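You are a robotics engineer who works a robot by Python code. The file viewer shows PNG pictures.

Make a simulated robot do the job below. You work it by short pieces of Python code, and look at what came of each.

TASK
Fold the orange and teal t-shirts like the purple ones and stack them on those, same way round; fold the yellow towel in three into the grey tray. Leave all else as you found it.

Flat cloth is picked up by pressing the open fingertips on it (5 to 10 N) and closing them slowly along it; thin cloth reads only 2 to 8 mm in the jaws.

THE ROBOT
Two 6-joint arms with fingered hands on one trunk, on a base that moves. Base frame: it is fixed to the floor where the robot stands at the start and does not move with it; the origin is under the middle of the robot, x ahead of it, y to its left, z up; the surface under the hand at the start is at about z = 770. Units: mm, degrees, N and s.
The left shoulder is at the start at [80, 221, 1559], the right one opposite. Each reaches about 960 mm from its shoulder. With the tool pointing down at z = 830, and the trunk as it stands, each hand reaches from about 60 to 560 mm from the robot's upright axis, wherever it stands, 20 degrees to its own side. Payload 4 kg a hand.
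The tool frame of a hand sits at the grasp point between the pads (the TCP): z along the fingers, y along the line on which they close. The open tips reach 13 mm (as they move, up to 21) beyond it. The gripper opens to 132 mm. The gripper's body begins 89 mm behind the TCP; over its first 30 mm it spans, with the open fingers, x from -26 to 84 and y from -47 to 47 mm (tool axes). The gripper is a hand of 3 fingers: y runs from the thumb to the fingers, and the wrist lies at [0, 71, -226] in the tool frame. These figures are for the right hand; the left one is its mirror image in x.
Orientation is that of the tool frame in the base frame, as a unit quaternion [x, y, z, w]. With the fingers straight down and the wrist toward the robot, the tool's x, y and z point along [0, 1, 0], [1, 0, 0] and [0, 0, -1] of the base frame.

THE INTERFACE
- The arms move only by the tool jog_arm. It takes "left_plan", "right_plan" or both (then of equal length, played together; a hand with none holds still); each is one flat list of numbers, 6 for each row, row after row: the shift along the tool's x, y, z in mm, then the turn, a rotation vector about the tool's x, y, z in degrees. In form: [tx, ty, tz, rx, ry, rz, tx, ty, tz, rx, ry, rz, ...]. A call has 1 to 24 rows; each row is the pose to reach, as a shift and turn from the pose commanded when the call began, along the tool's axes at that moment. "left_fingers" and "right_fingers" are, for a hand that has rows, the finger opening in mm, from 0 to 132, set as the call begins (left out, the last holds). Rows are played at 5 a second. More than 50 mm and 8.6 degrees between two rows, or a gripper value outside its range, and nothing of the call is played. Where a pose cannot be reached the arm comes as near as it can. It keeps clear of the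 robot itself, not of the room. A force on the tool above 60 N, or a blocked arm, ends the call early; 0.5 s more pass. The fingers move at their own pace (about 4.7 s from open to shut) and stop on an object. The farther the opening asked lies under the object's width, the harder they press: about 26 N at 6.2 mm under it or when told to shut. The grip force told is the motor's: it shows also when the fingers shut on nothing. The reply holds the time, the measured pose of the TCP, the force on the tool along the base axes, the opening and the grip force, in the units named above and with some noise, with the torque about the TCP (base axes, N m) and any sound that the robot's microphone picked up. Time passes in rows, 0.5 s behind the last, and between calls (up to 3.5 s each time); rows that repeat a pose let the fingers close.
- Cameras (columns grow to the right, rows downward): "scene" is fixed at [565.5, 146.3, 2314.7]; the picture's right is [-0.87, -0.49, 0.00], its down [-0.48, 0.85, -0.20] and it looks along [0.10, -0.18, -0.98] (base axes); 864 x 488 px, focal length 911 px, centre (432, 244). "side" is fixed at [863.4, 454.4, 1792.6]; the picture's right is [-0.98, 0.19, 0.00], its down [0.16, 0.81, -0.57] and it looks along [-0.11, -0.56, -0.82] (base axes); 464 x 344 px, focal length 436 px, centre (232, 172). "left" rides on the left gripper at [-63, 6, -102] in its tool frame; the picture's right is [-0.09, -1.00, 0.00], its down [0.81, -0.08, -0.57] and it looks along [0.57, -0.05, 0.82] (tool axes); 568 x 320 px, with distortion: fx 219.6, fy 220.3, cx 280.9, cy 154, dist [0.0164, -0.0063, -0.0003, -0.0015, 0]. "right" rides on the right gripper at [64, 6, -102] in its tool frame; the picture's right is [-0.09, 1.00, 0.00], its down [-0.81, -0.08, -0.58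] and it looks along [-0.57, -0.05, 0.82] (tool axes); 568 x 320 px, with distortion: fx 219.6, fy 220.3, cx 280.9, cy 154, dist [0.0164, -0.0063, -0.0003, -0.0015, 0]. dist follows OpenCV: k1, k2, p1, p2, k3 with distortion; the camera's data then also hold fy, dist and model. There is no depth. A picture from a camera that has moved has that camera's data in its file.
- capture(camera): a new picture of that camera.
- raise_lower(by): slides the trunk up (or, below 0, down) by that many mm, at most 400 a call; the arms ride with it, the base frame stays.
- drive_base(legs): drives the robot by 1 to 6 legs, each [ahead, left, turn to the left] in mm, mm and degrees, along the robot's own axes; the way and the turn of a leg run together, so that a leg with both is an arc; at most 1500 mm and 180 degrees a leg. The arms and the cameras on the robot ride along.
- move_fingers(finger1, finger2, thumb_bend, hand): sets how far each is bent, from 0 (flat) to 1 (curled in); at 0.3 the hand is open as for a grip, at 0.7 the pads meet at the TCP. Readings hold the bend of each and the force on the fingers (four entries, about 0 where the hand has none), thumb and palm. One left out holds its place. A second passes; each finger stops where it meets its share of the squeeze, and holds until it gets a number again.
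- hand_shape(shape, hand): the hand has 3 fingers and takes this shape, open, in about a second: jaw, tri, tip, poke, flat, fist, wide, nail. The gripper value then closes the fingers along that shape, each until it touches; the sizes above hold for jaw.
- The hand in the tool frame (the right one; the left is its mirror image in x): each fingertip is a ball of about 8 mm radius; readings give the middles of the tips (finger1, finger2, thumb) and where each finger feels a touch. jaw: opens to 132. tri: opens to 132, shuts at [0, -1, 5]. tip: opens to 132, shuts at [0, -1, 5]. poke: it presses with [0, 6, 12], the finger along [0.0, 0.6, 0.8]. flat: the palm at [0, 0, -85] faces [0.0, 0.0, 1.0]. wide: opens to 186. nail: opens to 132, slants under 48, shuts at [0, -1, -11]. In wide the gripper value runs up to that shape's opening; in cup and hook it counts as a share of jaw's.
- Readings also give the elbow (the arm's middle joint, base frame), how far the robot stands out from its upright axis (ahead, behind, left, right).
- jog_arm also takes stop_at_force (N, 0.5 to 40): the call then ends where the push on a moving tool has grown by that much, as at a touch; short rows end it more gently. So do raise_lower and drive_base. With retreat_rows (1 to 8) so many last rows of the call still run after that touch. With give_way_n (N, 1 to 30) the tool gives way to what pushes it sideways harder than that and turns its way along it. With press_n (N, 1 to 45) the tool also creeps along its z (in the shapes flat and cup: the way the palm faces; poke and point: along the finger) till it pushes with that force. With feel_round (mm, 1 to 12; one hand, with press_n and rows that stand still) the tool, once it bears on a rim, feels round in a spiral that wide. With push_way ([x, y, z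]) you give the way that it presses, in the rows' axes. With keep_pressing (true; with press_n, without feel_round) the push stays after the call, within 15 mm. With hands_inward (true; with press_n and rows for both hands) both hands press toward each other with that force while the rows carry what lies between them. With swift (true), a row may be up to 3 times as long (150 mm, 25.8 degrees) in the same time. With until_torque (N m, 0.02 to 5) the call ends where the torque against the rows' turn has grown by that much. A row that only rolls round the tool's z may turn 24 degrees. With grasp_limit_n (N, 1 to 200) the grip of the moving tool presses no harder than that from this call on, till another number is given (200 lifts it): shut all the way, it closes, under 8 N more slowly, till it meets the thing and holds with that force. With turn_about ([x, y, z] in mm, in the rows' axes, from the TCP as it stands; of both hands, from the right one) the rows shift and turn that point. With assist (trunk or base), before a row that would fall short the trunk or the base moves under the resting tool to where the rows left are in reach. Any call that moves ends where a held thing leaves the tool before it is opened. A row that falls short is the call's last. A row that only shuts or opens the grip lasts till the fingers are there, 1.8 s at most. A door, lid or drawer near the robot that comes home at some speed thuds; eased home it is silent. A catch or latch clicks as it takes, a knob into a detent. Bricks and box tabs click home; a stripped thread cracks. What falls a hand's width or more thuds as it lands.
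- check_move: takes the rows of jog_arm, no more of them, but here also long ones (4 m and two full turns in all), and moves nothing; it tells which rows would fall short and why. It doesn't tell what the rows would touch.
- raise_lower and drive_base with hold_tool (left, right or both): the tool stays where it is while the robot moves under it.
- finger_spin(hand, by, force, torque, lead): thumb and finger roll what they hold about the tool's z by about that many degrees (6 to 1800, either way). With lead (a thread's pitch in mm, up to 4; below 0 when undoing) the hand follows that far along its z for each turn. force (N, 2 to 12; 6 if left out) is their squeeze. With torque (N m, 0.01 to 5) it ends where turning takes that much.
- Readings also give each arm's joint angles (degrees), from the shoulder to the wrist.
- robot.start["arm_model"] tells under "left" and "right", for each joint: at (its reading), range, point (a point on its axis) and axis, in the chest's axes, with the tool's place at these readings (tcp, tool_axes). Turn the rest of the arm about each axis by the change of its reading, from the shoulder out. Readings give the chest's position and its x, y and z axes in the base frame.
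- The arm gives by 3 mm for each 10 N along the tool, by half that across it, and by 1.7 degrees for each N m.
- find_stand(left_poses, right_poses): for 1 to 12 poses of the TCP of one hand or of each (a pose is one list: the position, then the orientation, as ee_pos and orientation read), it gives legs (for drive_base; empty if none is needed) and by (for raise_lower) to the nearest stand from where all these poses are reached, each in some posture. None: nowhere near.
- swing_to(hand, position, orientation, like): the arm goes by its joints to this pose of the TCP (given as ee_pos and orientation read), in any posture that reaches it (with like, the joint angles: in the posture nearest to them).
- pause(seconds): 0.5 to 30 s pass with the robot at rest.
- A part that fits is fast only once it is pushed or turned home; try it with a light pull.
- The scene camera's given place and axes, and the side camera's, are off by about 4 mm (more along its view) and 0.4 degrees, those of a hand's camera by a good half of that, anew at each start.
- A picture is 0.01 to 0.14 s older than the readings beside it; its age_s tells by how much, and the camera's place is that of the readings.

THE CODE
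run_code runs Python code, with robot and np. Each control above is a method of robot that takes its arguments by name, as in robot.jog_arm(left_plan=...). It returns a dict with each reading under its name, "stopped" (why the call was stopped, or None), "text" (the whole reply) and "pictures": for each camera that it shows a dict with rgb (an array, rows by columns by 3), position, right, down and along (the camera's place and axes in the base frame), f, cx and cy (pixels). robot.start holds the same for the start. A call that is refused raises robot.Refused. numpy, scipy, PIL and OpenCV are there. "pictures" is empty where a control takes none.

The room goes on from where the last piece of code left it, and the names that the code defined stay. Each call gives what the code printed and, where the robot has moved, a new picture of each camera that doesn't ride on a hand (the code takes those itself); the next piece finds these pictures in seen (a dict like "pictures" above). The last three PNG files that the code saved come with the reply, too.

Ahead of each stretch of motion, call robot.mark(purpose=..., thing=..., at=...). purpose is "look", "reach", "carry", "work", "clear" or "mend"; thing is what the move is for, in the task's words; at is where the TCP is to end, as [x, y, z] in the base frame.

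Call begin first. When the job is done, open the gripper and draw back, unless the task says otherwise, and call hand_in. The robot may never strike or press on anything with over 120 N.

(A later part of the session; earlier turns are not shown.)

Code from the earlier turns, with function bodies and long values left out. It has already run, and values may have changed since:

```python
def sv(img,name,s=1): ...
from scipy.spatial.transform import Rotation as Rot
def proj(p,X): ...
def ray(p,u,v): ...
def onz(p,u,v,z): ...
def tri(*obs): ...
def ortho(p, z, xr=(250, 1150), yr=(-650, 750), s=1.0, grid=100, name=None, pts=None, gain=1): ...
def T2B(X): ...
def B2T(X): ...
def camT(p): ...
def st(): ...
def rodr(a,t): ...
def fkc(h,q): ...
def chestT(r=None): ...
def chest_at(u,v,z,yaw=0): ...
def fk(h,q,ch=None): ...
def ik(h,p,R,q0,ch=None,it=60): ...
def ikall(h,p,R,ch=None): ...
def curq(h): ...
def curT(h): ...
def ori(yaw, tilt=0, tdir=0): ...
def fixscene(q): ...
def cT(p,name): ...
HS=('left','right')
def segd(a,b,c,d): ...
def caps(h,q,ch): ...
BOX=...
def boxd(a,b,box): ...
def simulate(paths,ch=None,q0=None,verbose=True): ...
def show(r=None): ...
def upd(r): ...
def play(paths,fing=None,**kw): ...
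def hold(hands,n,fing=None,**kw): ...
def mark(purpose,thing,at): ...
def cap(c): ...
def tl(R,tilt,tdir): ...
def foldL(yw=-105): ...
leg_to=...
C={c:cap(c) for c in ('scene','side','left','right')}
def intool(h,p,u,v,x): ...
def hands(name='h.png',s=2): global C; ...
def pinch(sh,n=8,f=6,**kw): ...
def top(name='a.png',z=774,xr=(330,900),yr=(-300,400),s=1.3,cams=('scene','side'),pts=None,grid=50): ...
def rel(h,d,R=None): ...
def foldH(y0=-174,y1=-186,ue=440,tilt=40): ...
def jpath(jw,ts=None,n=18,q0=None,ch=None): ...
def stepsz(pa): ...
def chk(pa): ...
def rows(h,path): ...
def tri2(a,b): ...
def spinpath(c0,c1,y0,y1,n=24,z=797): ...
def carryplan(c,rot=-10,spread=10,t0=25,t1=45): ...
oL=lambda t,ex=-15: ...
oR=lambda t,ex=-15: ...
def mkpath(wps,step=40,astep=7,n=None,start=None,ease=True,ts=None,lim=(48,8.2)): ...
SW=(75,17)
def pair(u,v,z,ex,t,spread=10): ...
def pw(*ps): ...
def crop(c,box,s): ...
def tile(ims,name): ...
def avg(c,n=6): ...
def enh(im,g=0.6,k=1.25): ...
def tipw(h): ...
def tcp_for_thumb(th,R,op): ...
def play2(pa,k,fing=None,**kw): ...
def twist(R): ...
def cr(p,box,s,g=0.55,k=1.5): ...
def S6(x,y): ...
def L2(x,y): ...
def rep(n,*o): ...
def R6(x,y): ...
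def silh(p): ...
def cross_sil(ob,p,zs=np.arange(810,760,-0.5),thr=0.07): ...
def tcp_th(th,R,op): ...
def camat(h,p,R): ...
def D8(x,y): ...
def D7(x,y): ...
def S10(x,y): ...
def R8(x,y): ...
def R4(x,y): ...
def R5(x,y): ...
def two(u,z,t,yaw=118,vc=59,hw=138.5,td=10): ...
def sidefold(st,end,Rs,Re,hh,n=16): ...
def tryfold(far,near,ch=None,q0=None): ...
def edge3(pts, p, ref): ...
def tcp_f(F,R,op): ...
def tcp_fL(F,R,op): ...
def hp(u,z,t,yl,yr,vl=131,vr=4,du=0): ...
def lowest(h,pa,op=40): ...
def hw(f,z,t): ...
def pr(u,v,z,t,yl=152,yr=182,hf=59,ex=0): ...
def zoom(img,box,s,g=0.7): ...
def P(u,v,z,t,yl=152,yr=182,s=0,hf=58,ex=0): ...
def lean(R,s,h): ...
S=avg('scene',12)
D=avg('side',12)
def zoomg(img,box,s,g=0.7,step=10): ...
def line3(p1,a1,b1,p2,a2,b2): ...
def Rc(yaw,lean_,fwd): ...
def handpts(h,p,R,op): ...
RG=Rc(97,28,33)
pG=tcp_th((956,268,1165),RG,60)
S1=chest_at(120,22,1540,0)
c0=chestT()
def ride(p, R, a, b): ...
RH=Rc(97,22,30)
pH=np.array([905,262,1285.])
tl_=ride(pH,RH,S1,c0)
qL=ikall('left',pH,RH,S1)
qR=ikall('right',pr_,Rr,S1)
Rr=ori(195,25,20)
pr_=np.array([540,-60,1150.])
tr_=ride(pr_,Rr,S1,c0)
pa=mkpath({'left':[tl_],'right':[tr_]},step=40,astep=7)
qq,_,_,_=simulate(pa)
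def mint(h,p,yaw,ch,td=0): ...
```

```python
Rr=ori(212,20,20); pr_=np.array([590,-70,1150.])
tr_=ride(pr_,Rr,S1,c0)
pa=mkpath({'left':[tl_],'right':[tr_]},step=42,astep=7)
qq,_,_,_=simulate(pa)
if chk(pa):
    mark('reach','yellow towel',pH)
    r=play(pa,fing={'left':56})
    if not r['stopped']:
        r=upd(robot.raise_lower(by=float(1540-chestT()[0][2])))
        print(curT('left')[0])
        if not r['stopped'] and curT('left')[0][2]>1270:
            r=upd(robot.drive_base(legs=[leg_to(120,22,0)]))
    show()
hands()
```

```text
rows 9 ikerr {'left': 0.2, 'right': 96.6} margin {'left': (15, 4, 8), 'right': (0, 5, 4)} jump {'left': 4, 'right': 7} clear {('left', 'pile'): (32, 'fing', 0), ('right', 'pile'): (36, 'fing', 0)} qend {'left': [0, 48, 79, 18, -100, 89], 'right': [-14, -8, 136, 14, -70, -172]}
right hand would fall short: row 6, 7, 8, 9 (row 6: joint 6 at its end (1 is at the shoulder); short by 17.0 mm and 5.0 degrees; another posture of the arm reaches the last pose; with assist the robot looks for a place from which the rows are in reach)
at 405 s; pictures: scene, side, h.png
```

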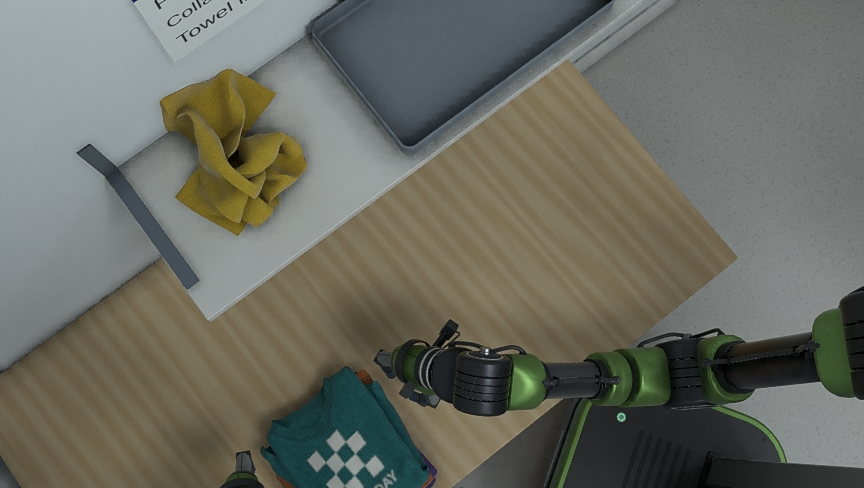

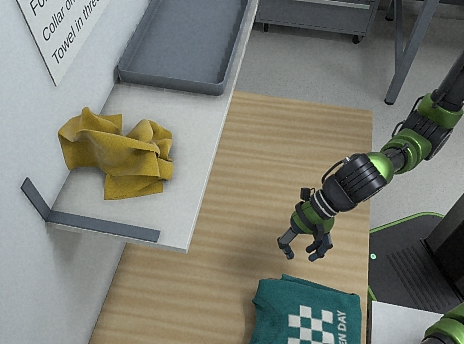

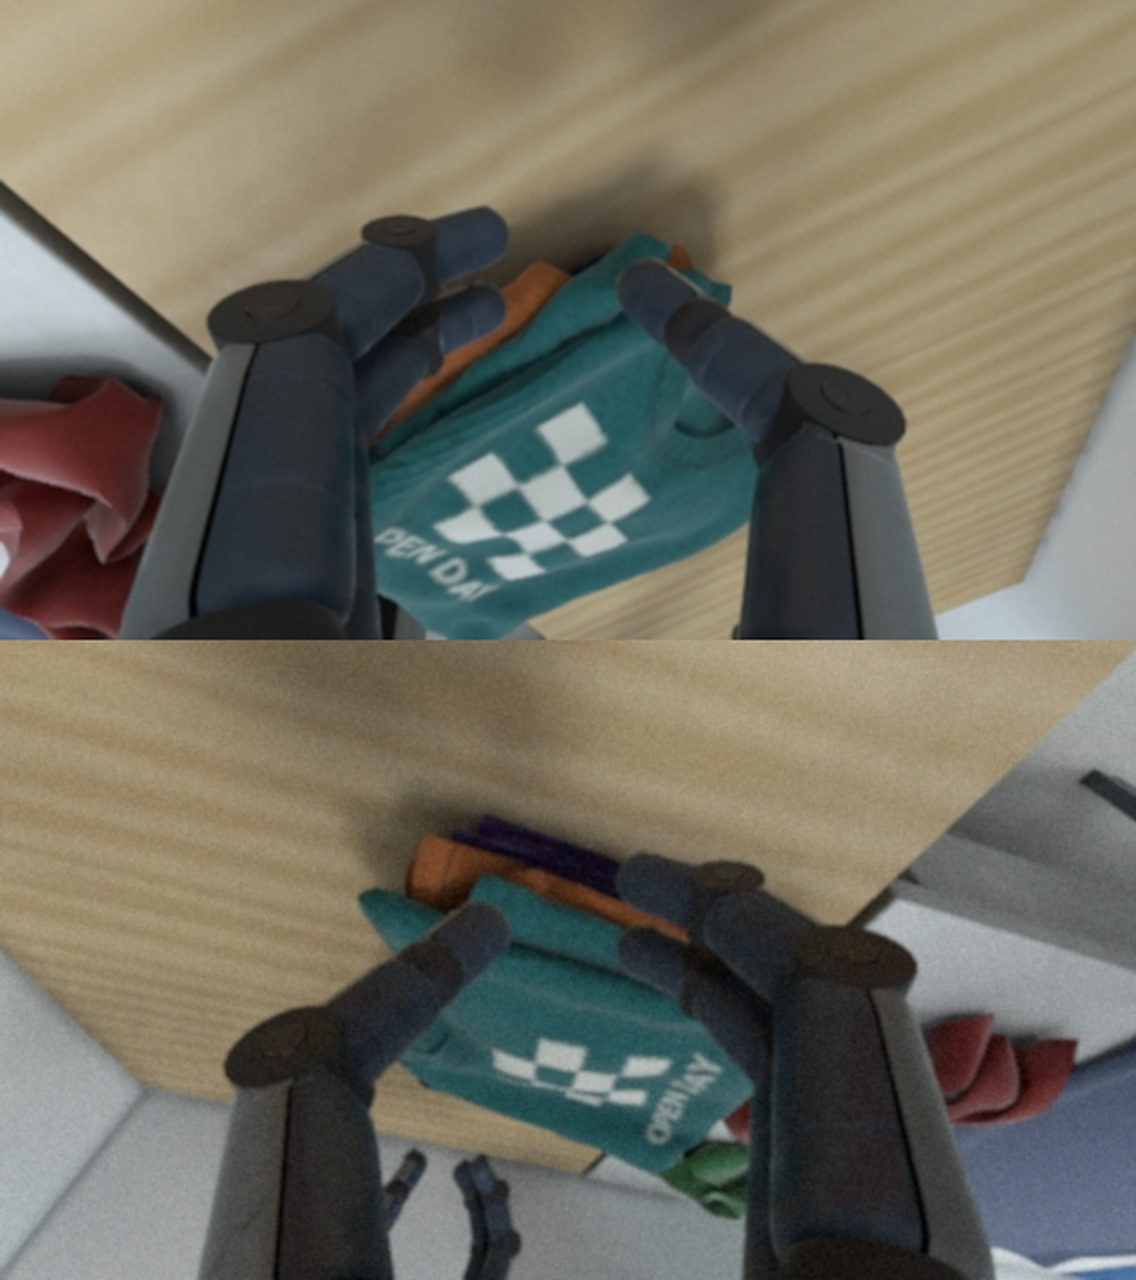

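```python
S1=chest_at(118,22,1545,31.6)
RG=Rc(85,26,22); pG=tcp_th((953,266,1164),RG,50)
for k,v in handpts('right',pG,RG,50).items(): print(k,v)
print(ikall('right',pG,RG,S1))
RH=Rc(88,22,26); pH=np.array([925,235,1255.])
print(ikall('right',pH,RH,S1))
st0={h:ride(*curT(h),c0,S1) for h in HS}; print({h:st0[h][0].round() for h in HS})
pa=mkpath({'right':[((690,300,1250),ori(150,22,25)),((800,262,1285),ori(115,28,35)),(pH,RH)],
           'left':[((560,570,1095),ori(160,14,10)),((480,535,1080),ori(170,16,15)),((410,500,1060),ori(178,18,20))]},step=45,astep=7.8,start=st0)
q0={h:curq(h) for h in HS}
qq,_,_,_=simulate(pa,ch=S1,q0=q0)
```

```text
thumb (array([ 953.,  266., 1164.]), 8)
f1 (array([ 947.,  328., 1189.]), 8)
f2 (array([ 969.,  323., 1197.]), 8)
tk (array([ 937.,  231., 1182.]), 13)
k1 (array([ 935.,  339., 1229.]), 13)
k2 (array([ 957.,  333., 1237.]), 13)
cam (array([ 852.,  277., 1250.]), 22)
body (array([ 911.,  255., 1270.]), 50)
wrist (array([ 867.,  274., 1402.]), 62)
[array([ -3.52612488,  63.38938257,  30.89188449, -22.850872  ,
       -91.37990568, -38.88959226]), array([ -3.50991387,  63.5728823 ,  30.49555507, 157.14796349,
        91.19054308, 141.17311776])]
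[array([  -2.29822557,   51.35219065,   66.52170255,  -30.13525957,
       -110.400738  ,  -53.02322343]), array([ -2.27801531,  51.36770212,  66.48015095, 149.87640045,
       110.37588936, 126.97294928])]
{'left': array([ 648.,  608., 1116.]), 'right': array([ 631.,  328., 1121.])}
 rows 18 ikerr {'right': 0.0, 'left': 0.1} margin {'right': (1, 4, 13), 'left': (27, 2, 17)} jump {'right': 8, 'left': 5} clear {('right', 'towel'): (31, 'fing', 17), ('right', 'wall'): (41, 'fing', 17)} qend {'right': [-2, 51, 67, -30, -110, -53], 'left': [16, -9, 120, 39, -68, 127]}
at 405 s; pictures: none, as the robot has not moved
```

```python
S1=chest_at(125,22,1570,31.6)
RG=Rc(85,26,30); pG=tcp_th((953,266,1164),RG,50); print(ikall('right',pG,RG,S1))
RH=Rc(88,22,32); pH=np.array([925,232,1250.])
def topath(start=None):
    return mkpath({'right':[((695,300,1245),ori(150,26,25)),((805,258,1278),ori(115,35,33)),(pH,RH)],
           'left':[((565,570,1120),ori(160,14,10)),((485,535,1100),ori(170,16,15)),((415,500,1080),ori(178,18,20))]},step=45,astep=7.8,start=start)
qq,e,m,w=simulate(topath({h:ride(*curT(h),c0,S1) for h in HS}),ch=S1,q0=q0)
if max(e.values())<1 and m['right'][0]>=4:
    mark('reach','yellow towel',pH)
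    r=upd(robot.raise_lower(by=float(1570-chestT()[0][2])))
    if not r['stopped']:
        r=upd(robot.drive_base(legs=[leg_to(125,22,31.6)]))
        show()
        pa=topath(); simulate(pa)
        if not r['stopped'] and chk(pa):
            r=play(pa,fing={'right':50}); show()
    hands()
```

```text
[array([ -5.85442475,  55.0001084 ,  41.3397974 , -28.02679262,
       -90.6620236 , -32.62147232]), array([ -5.83810757,  55.01893494,  41.29002257, 151.98084468,
        90.63421691, 147.37077932])]
 rows 18 ikerr {'right': 0.0, 'left': 0.1} margin {'right': (7, 4, 13), 'left': (28, 2, 17)} jump {'right': 7, 'left': 5} clear {('right', 'towel'): (26, 'fing', 17), ('right', 'wall'): (44, 'fing', 17)} qend {'right': [-4, 45, 72, -33, -107, -48], 'left': [16, -10, 119, 39, -68, 127]}
left T [ 652.8  611.2 1139. ] z [ 0.19 -0.02 -0.98] yaw 152 F [0.1 0.2 0. ] gap 30.1 grip 0.1 ff [0.0, 0.0, 0.0, 0.0, 0.1, 0.0] tips [[-12.6, 22.5, 5.8], [12.1, 22.8, 4.8], [0.3, -24.2, 4.3]] q [8, 41, 62, 44, -79, 112]
right T [ 636.   331.1 1144.9] z [ 0.05  0.23 -0.97] yaw -160 F [-0.2  0.7 -0.8] gap 30.8 grip 0.0 ff [0.0, 0.0, 0.0, 0.1, 0.0, 0.0] tips [[12.4, 23.1, 5.2], [-11.7, 23.3, 4.9], [0.1, -23.4, 4.0]] q [-25, 15, 105, -19, -75, -143]
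t 411.1 chest [ 127.   24. 1570.] head 31.9 stopped None
 rows 18 ikerr {'right': 0.0, 'left': 0.1} margin {'right': (6, 4, 14), 'left': (28, 2, 17)} jump {'right': 7, 'left': 5} clear {('right', 'towel'): (26, 'fing', 17), ('right', 'wall'): (44, 'fing', 17)} qend {'right': [-4, 45, 73, -33, -107, -48], 'left': [16, -10, 119, 39, -68, 127]}
every row is in reach
left T [ 416.8  499.8 1079.6] z [ 0.29  0.1  -0.95] yaw 177 F [-0.5 -0.4  0.2] gap 30.1 grip 0.0 ff [0.1, 0.0, 0.0, 0.1, 0.0, 0.1] tips [[-12.6, 22.5, 5.8], [12.1, 22.8, 4.8], [0.3, -24.2, 4.3]] q [16, -10, 120, 40, -68, 126]
right T [ 927.2  232.8 1248.6] z [ 0.54  0.3  -0.78] yaw 88 F [-0.2  1.2 -2.3] gap 50.2 grip 0.0 ff [0.1, 0.0, 0.1, 0.0, 0.0, 0.0] tips [[11.8, 33.2, 5.2], [-11.5, 32.7, 5.3], [0.5, -34.0, 3.5]] q [-4, 44, 74, -34, -108, -49]
t 416.1 chest [ 129.   23. 1570.] head 31.9 stopped None
at 416 s; pictures: scene, side, h.png
```

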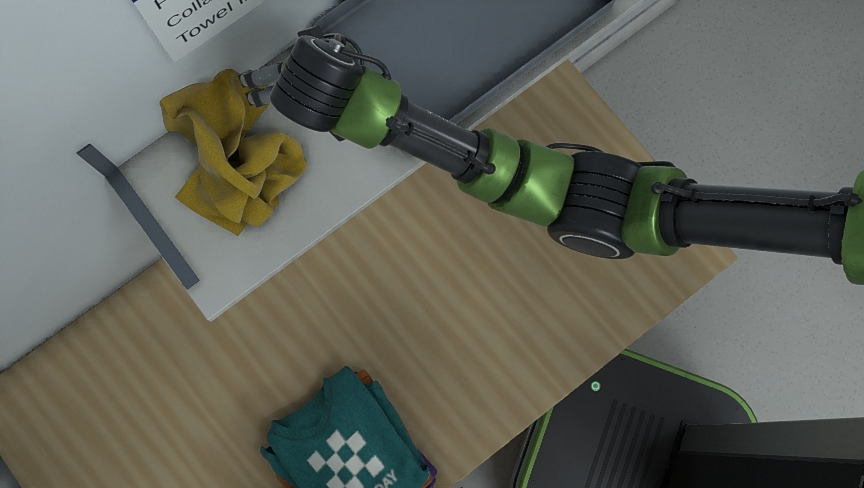

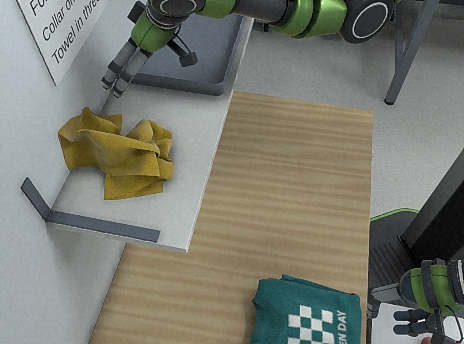

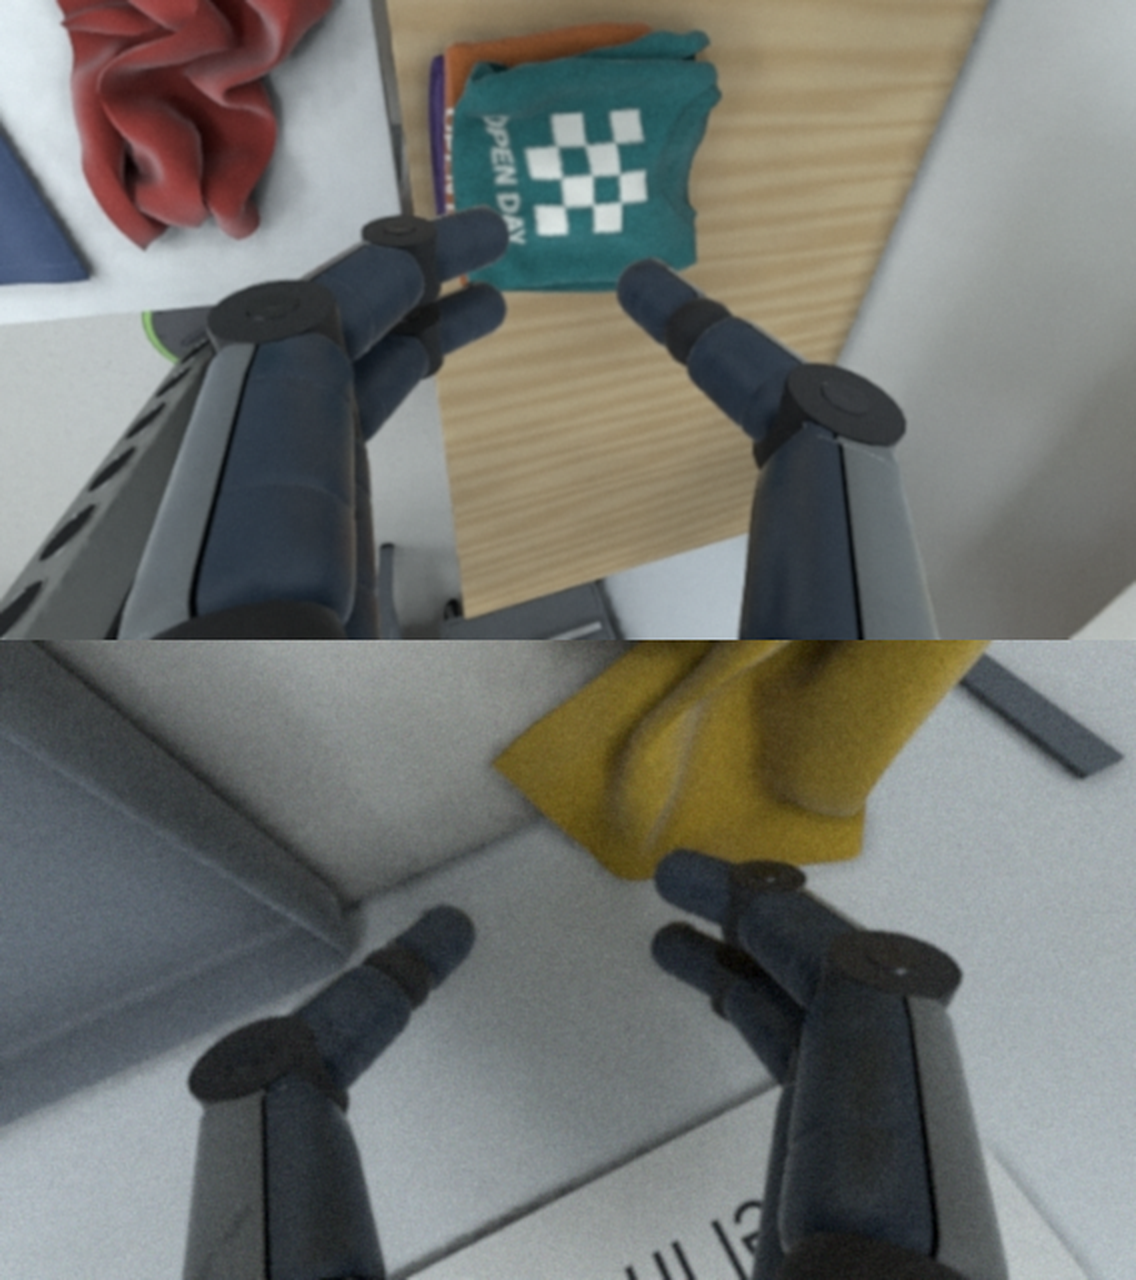

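```python
H=avg('right',8)
zoomg(H['rgb'],(150,0,450,170),4,step=10).save('a.png')
print('C',tri((S,275.6,92.3),(D,121,113.2),(H,246.6,62)),tri((S,275.6,92.3),(H,246.6,62)))
def online(p,x,y,p2,a2,b2):
    n=np.cross(ray(p2,*a2),ray(p2,*b2));d=ray(p,x,y);t=(p2['position']-p['position'])@n/(d@n);return (p['position']+t*d).round(1)
for x,y in [(246.6,62),(258,74),(270,86),(285,102),(300,115)]: print('short',online(H,x,y,S,(275.6,92.3),(250,77.5)),online(H,x,y,D,(121,113.2),(101,114.6)))
for x,y in [(246.6,62),(270,41),(295,20),(318,1)]: print('long',online(H,x,y,S,(275.6,92.3),(246.5,131)),online(H,x,y,D,(121,113.2),(121.2,131)))
for x,y in [(185,129),(220,113),(262,95)]: print('wall line',online(H,x,y,S,(248,75.8),(277,55)))
```

```text
C (array([ 944.6,  239. , 1167.6]), [1.2, 0.6, 0.8]) (array([ 942.4,  238.8, 1171.1]), [0.5, 0.5])
short [ 897.1  233.  1218.4] [ 945.8  239.7 1167.2]
short [ 927.   239.9 1199.9] [ 961.1  245.4 1168.1]
short [ 955.9  248.3 1188.6] [ 978.9  252.6 1169.8]
short [1196.4  304.6 1044.4] [1009.   263.8 1171.5]
short [1013.2  271.4 1190.4] [1038.   277.7 1176.4]
long [ 942.5  239.2 1170.7] [ 944.5  239.5 1168.6]
long [ 936.3  260.9 1167.8] [ 936.6  261.  1167.4]
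long [ 929.5  282.2 1166.7] [ 928.7  281.8 1167.7]
long [ 923.6  300.6 1166.2] [ 922.   299.4 1168.2]
wall line [ 986.5  166.2 1168.4]
wall line [ 985.9  201.  1168.7]
wall line [ 984.2  243.  1171. ]
at 416 s; pictures: a.png
```

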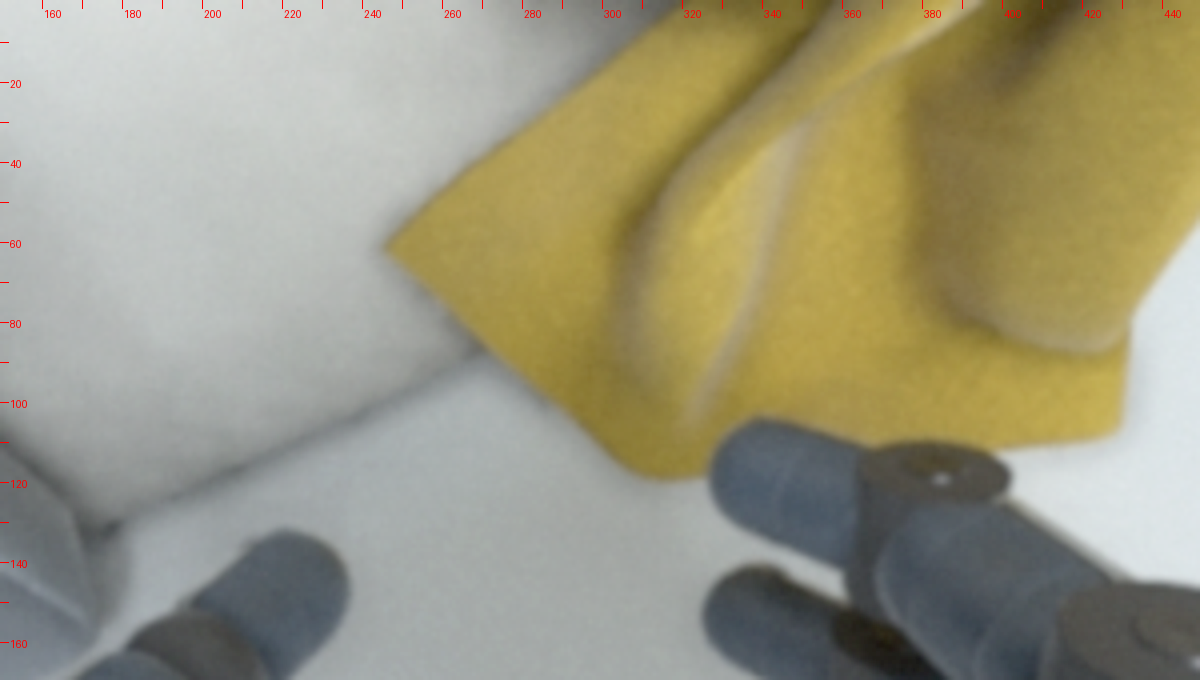

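```python
Cc=np.array([944.6,239,1167.]);es=np.array([.93,.36,0]);el=np.array([-.36,.93,0])
RG=Rc(111,4,12)
th=Cc+14*es+4*el+np.array([0,0,8]); pG=tcp_th(th,RG,24)
hp=handpts('right',pG,RG,24)
for k,v in hp.items(): print(k,v)
for z0 in (1570,1530,1490): print(z0,[q.round() for q in ikall('right',pG,RG,chest_at(129,23,z0,31.9))][:1])
pts_=[hp[k][0]-np.array([0,0,8]) for k in ('thumb','f1','f2')]
tile([ortho(p,1167,xr=(880,1000),yr=(210,340),s=4,grid=20,pts=pts_) for p in (S,H,D)],'a.png')
print('ridge',tri((S,244.5,110),(H,318,45)),tri((S,240,135),(H,352,8)), 'base',onz(H,302,70,1168),onz(H,318,35,1168))
```

```text
thumb (array([ 956.,  248., 1175.]), 8)
f1 (array([ 931.,  281., 1175.]), 8)
f2 (array([ 953.,  289., 1180.]), 8)
tk (array([ 959.,  219., 1207.]), 13)
k1 (array([ 915.,  301., 1211.]), 13)
k2 (array([ 938.,  309., 1216.]), 13)
cam (array([ 868.,  235., 1269.]), 22)
body (array([ 930.,  252., 1283.]), 50)
wrist (array([ 884.,  301., 1406.]), 62)
1570 []
1530 []
1490 [array([ -5.,  76.,  14., -38., -91., -70.])]
ridge (array([ 938.1,  287.8, 1189.5]), [1.8, 1.8]) (array([ 915.4,  310.3, 1192. ]), [1.4, 1.4]) base [ 979.21557519  285.9201355  1168.        ] [ 949.24653487  300.89365429 1168.        ]
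at 416 s; pictures: a.png
```

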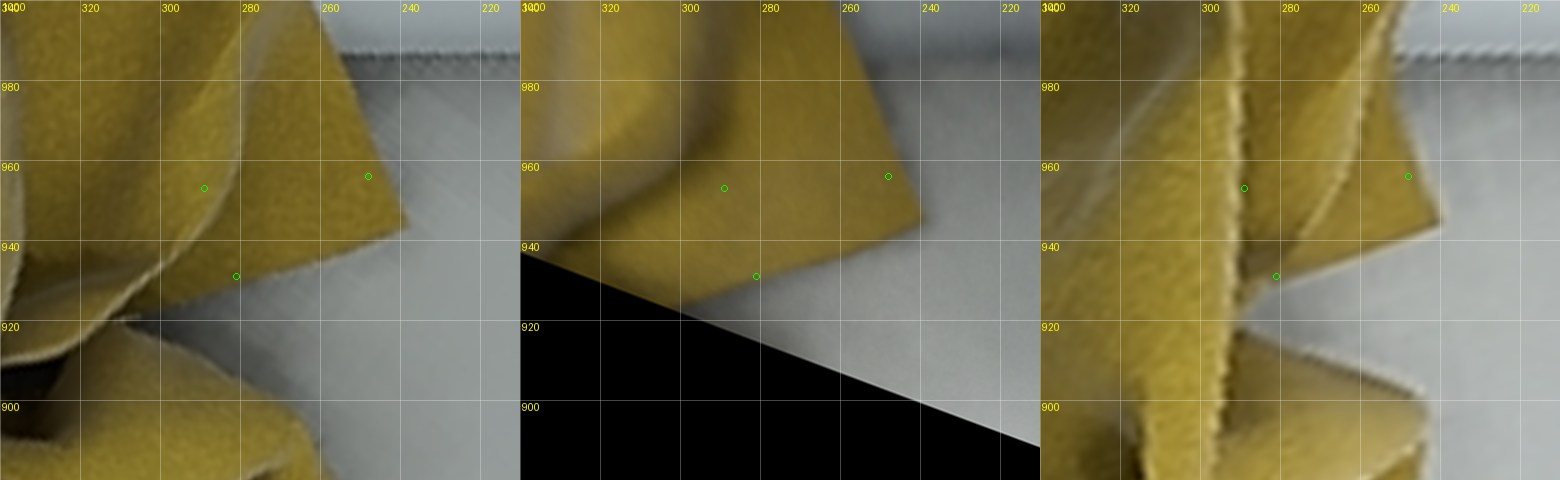

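```python
for yaw,ln,fw in [(108,4,11),(108,5,14),(115,5,14)]:
    RG=Rc(yaw,ln,fw); pG=tcp_th(th,RG,24)
    for b in [(129,23,1570,31.9),(129,23,1500,31.9),(129,23,1460,31.9),(150,23,1570,40),(150,23,1520,40),(150,23,1570,32)]:
        s=ikall('right',pG,RG,chest_at(*b)); s2=ikall('right',pG+np.array([-10,-15,50]),RG,chest_at(*b))
        print((yaw,ln,fw),b,s[0].round().astype(int) if s else None,s2[0].round().astype(int) if s2 else None)
```

```text
(108, 4, 11) (129, 23, 1570, 31.9) None [ -4  69  25 -37 -95 -71]
(108, 4, 11) (129, 23, 1500, 31.9) None [  -4   70   33  -38 -103  -77]
(108, 4, 11) (129, 23, 1460, 31.9) None [  -4   73   34  -39 -106  -80]
(108, 4, 11) (150, 23, 1570, 40) [   3   56   43  -38 -100  -73] [   4   53   56  -39 -108  -81]
(108, 4, 11) (150, 23, 1520, 40) [   3   57   48  -39 -105  -78] [   4   56   59  -41 -112  -85]
(108, 4, 11) (150, 23, 1570, 32) None [  -5   61   40  -38 -102  -75]
(108, 5, 14) (129, 23, 1570, 31.9) None [ -4  63  37 -38 -98 -72]
(108, 5, 14) (129, 23, 1500, 31.9) [ -5  72  22 -37 -93 -68] [  -4   66   42  -39 -105  -78]
(108, 5, 14) (129, 23, 1460, 31.9) [ -5  72  28 -38 -98 -72] [  -4   69   43  -39 -108  -80]
(108, 5, 14) (150, 23, 1570, 40) [   3   52   49  -38 -100  -73] [   4   51   61  -39 -107  -80]
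(108, 5, 14) (150, 23, 1520, 40) [   3   54   54  -39 -105  -77] [   4   54   63  -41 -112  -84]
(108, 5, 14) (150, 23, 1570, 32) [ -6  63  28 -37 -92 -66] [  -5   58   47  -38 -103  -75]
(115, 5, 14) (129, 23, 1570, 31.9) [ -4  69  15 -37 -82 -69] [ -4  60  43 -37 -96 -80]
(115, 5, 14) (129, 23, 1500, 31.9) [ -4  66  34 -37 -94 -78] [  -4   63   48  -38 -103  -85]
(115, 5, 14) (129, 23, 1460, 31.9) [ -4  68  37 -37 -98 -81] [  -4   66   49  -38 -106  -88]
(115, 5, 14) (150, 23, 1570, 40) [  4  50  54 -37 -97 -80] [   4   49   65  -38 -105  -87]
(115, 5, 14) (150, 23, 1520, 40) [   4   52   58  -38 -102  -84] [   4   52   67  -39 -109  -90]
(115, 5, 14) (150, 23, 1570, 32) [ -5  59  37 -37 -91 -74] [  -5   55   52  -38 -100  -82]
at 416 s; pictures: none, as the robot has not moved
```

```python
S2=chest_at(149,22,1570,38.5)
p,R=curT('right'); q2,e=ik('right',p,R,curq('right'),S2); print(q2.round(),e)
RG=Rc(108,4,11); th=Cc+12*es+4*el+np.array([0,0,8]); pG=tcp_th(th,RG,24)
yv=RG[:,1]*np.array([1,1,0])
def appr(start=None): return mkpath({'right':[(pG-26*yv+np.array([-8,0,40]),Rc(102,9,17)),(pG-16*yv+np.array([0,0,12]),RG)]},step=16,astep=5,start=start)
qq,e2,m,w=simulate(appr(),ch=S2,q0={'right':q2,'left':curq('left')})
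if e<1 and abs(q2[4])<114:
    mark('reach','yellow towel',pG)
    r=upd(robot.drive_base(legs=[leg_to(149,22,38.5)],hold_tool='right')); show()
    pa=appr()
    if not r['stopped'] and chk(pa):
        r=play(pa,fing={'right':24}); show()
    hands(); print(tipw('right'))
```

```text
[   3.   38.   84.  -35. -111.  -51.] 0.1077520336124131
 rows 9 ikerr {'right': 0.1} margin {'right': (4, 4, 0)} jump {'right': 7} clear {('right', 'wall'): (5, 'hand', 8), ('right', 'towel'): (-28, 'fing', 8)} qend {'right': [3, 56, 44, -38, -100, -75]}
left T [ 383.6  534.  1079.1] z [ 0.27  0.13 -0.95] yaw -177 F [ 0.5 -0.4  0.6] gap 30.1 grip 0.0 ff [0.0, 0.0, 0.0, 0.0, 0.0, 0.1] tips [[-12.6, 22.5, 5.8], [12.1, 22.8, 4.8], [0.3, -24.2, 4.3]] q [16, -10, 120, 40, -68, 126]
right T [ 927.8  230.9 1248.3] z [ 0.54  0.3  -0.79] yaw 88 F [-0.4  1.1 -2.4] gap 50.2 grip 0.0 ff [0.1, 0.0, 0.0, 0.1, 0.0, 0.1] tips [[11.8, 33.2, 5.2], [-11.5, 32.7, 5.3], [0.5, -34.0, 3.5]] q [3, 37, 87, -35, -112, -52]
t 418.2 chest [ 151.   28. 1570.] head 38.4 stopped None
every row is in reach
left T [ 383.4  534.  1079.3] z [ 0.27  0.13 -0.95] yaw -177 F [0.3 0.1 0.8] gap 30.1 grip 0.0 ff [0.0, 0.1, 0.1, 0.0, 0.0, 0.1] tips [[-12.6, 22.5, 5.8], [12.1, 22.8, 4.8], [0.3, -24.2, 4.3]] q [16, -10, 120, 40, -68, 126]
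right T [ 952.   251.2 1193.6] z [ 0.16  0.13 -0.98] yaw 108 F [-0.4  0.2 -0.5] gap 23.8 grip 0.1 ff [0.1, 0.0, 0.0, 0.0, 0.0, 0.1] tips [[11.7, 19.7, 4.8], [-12.2, 20.3, 5.0], [-0.3, -21.3, 4.2]] q [3, 54, 50, -38, -103, -77]
t 420.4 chest [ 151.   28. 1570.] head 38.4 stopped None
[[ 935.7  267.  1188.1]
 [ 958.   274.6 1192.5]
 [ 959.6  231.6 1188. ]]
at 420 s; pictures: scene, side, h.png
```

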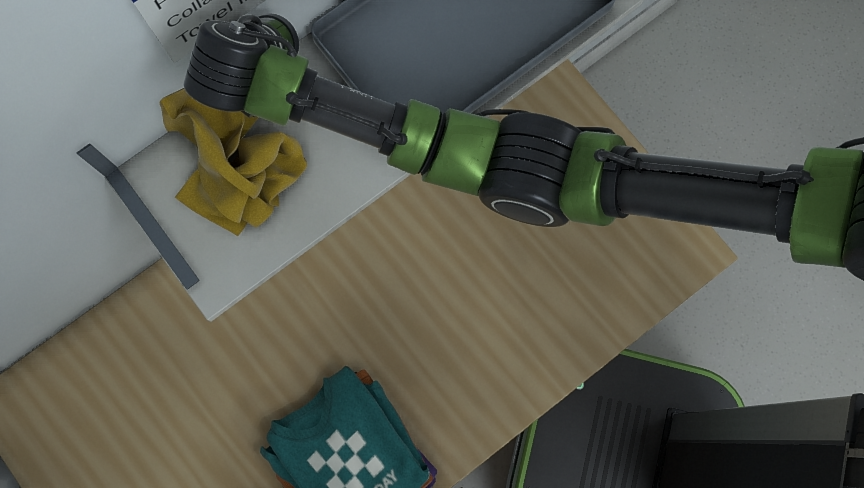

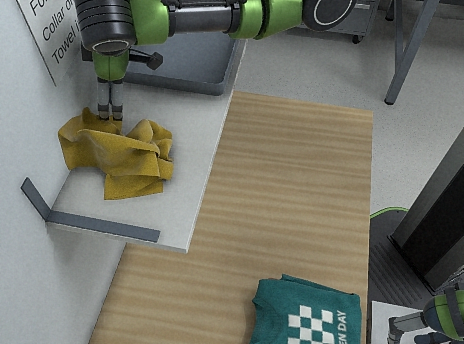

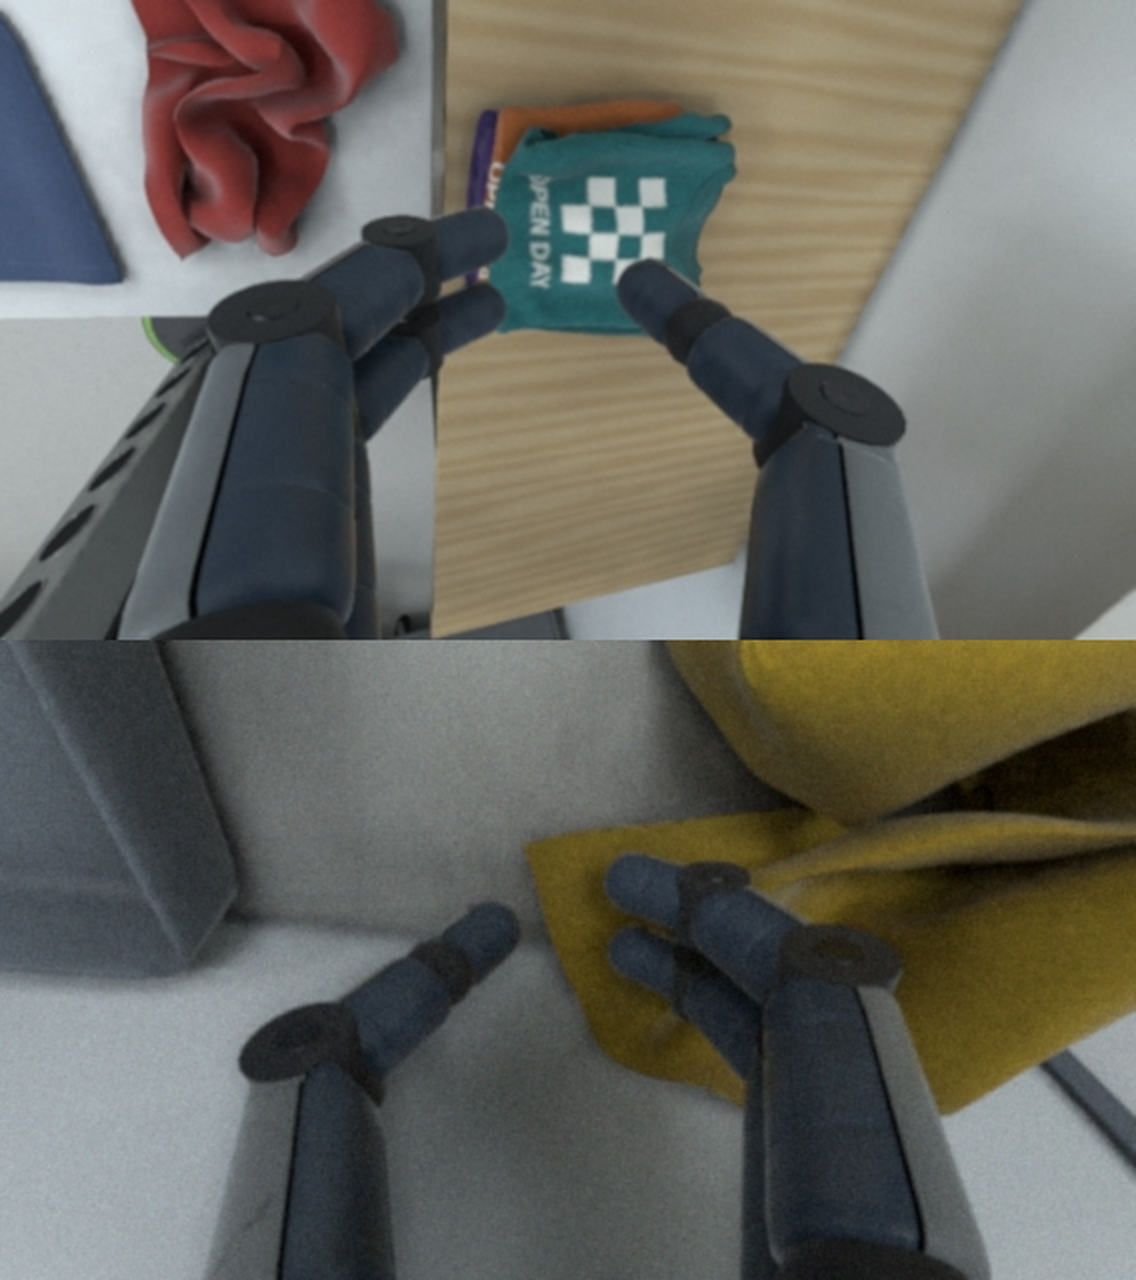

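```python
H2=C['right']
X_,e_=tri((H,246.6,62),(H2,263.5,102),(S,275.6,92.3)); print(X_,e_,onz(H2,263.5,102,1167))
Cc=onz(H2,263.5,102,X_[2]); 
th=np.array([Cc[0],Cc[1],1178.])+12*es+4*el; pG=tcp_th(th,RG,24); print(th,pG)
pa=mkpath({'right':[(pG-7*yv+np.array([0,0,2]),RG),(pG,RG)]},n=4)
if np.linalg.norm(Cc[:2]-[944.6,239])<7 and chk(pa):
    r=play(pa); r=hold(['right'],6,press_n=6.5); show(); print(tipw('right'))
    hands()
```

```text
[ 941.8  239.4 1172.6] [0.9, 1.3, 0.9] [ 945.84964754  241.39385984 1167.        ]
[ 952.11704542  248.65607551 1178.        ] [ 945.01457945  267.73659913 1183.85052096]
every row is in reach
left T [ 382.9  533.7 1079.3] z [ 0.27  0.13 -0.95] yaw -177 F [0.4 0.4 0.4] gap 30.1 grip 0.0 ff [0.0, 0.0, 0.0, 0.0, 0.0, 0.0] tips [[-12.6, 22.5, 5.8], [12.1, 22.8, 4.8], [0.3, -24.2, 4.3]] q [16, -10, 120, 40, -68, 126]
right T [ 946.8  268.6 1176.5] z [ 0.16  0.11 -0.98] yaw 108 F [-1.2 -1.7  6.2] gap 24.5 grip 0.1 ff [0.1, 0.0, 0.0, 0.0, 6.0, 0.0] tips [[11.7, 19.7, 4.8], [-12.2, 20.3, 5.0], [-0.3, -21.3, 4.2]] q [1, 56, 43, -38, -100, -73]
t 423.4 chest [ 150.   27. 1570.] head 38.4 stopped None
[[ 930.6  284.5 1170.8]
 [ 952.8  292.  1175.1]
 [ 954.3  248.9 1171.1]]
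at 423 s; pictures: scene, side, h.png
```

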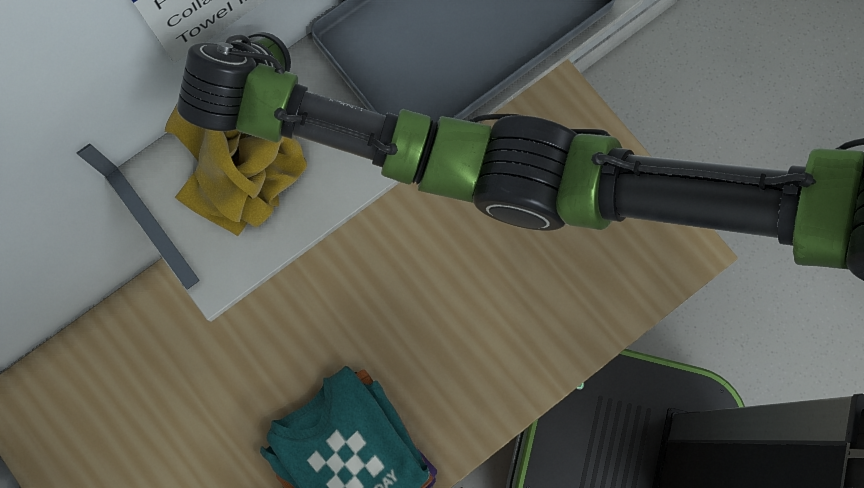

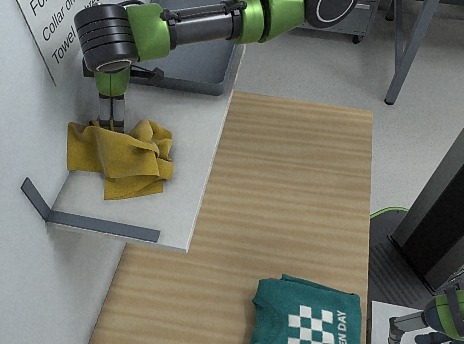

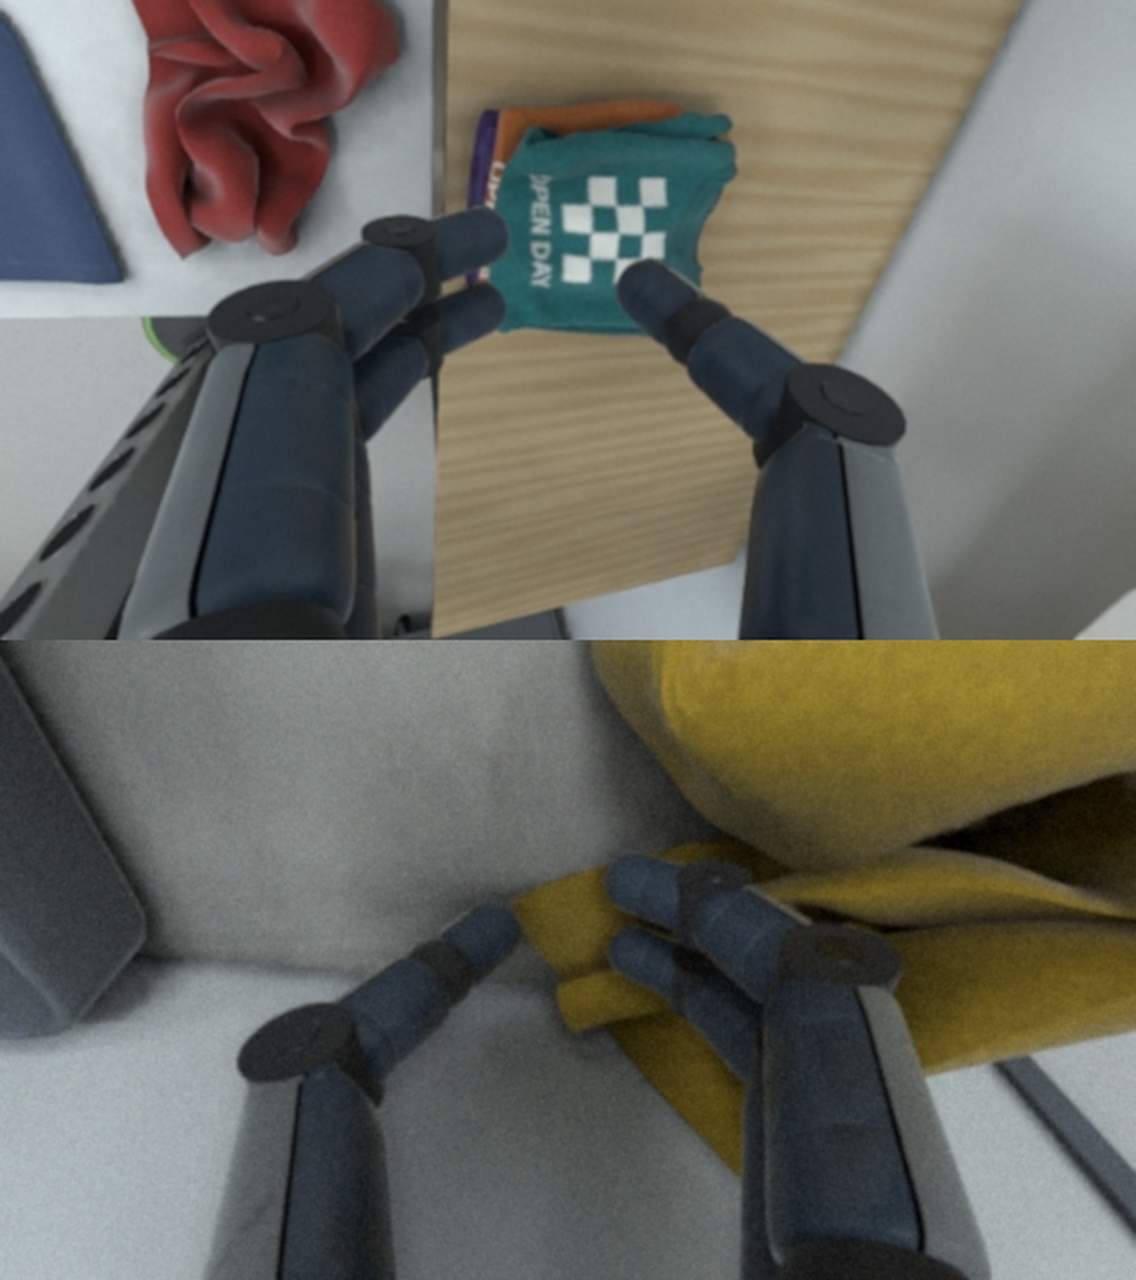

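```python
H3=avg('right',10); D=avg('side',8)
tile([zoomg(H3['rgb'],(210,80,410,260),4.5,g=0.55),zoomg(D['rgb'],(60,95,160,175),7)],'a.png')
for z in (1165,1170,1175): print(z,onz(H3,256.5,131.5,z).round(1),onz(H3,300,116,z).round(1),onz(H3,280,168,z).round(1))
```

```text
1165 [ 951.7  256.  1165. ] [ 936.8  278.5 1165. ] [ 981.8  276.9 1165. ]
1170 [ 947.6  255.4 1170. ] [ 933.4  276.8 1170. ] [ 976.2  275.3 1170. ]
1175 [ 943.5  254.9 1175. ] [ 930.1  275.1 1175. ] [ 970.7  273.7 1175. ]
at 423 s; pictures: a.png
```

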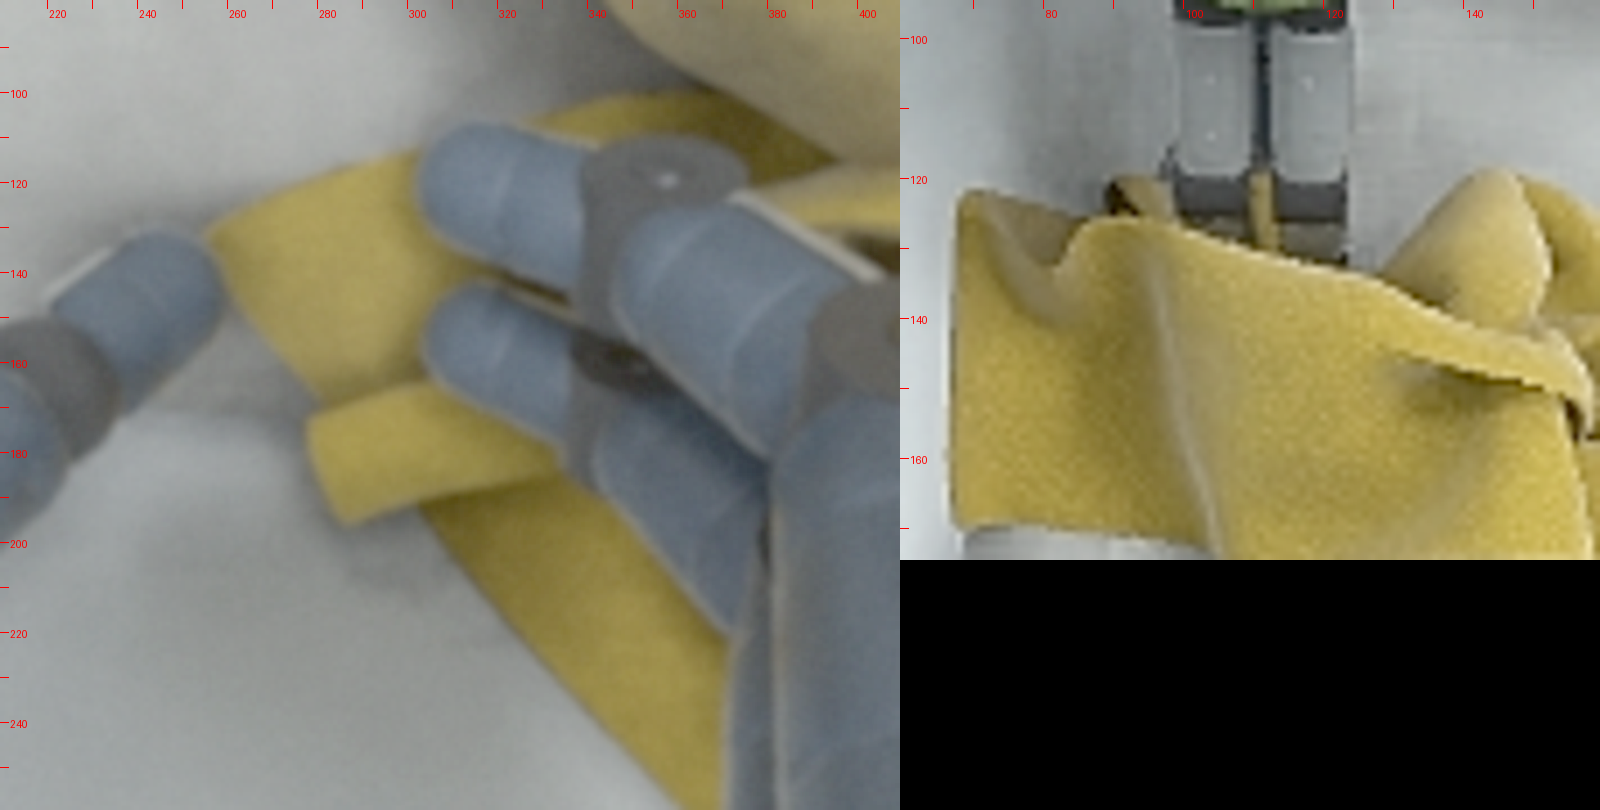

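```python
r=pinch({'right':9},n=8,f=5)
show(); print(tipw('right'))
H3=avg('right',8)
zoomg(H3['rgb'],(190,60,420,270),4.5,g=0.55).save('a.png')
```

```text
left T [ 383.2  534.1 1079.4] z [ 0.27  0.13 -0.95] yaw -177 F [-0.2  0.1  0.5] gap 30.1 grip 0.0 ff [0.0, 0.0, 0.1, 0.1, 0.0, 0.0] tips [[-12.6, 22.5, 5.8], [12.1, 22.8, 4.8], [0.3, -24.2, 4.3]] q [16, -10, 120, 40, -68, 126]
right T [ 944.8  278.  1176. ] z [ 0.16  0.12 -0.98] yaw 108 F [-0.5  1.1  4.6] gap 0.0 grip 26.2 ff [0.0, 0.0, 0.0, 0.0, 0.0, 0.0] tips [[12.3, 1.2, 4.0], [-12.4, -1.1, 4.8], [-0.5, -1.5, 3.0]] q [1, 57, 41, -38, -100, -72]
t 425.6 chest [ 151.   28. 1570.] head 38.4 stopped None
[[ 933.5  276.  1169.8]
 [ 957.5  281.1 1173.6]
 [ 946.2  277.  1173.1]]
at 426 s; pictures: scene, side, a.png
```

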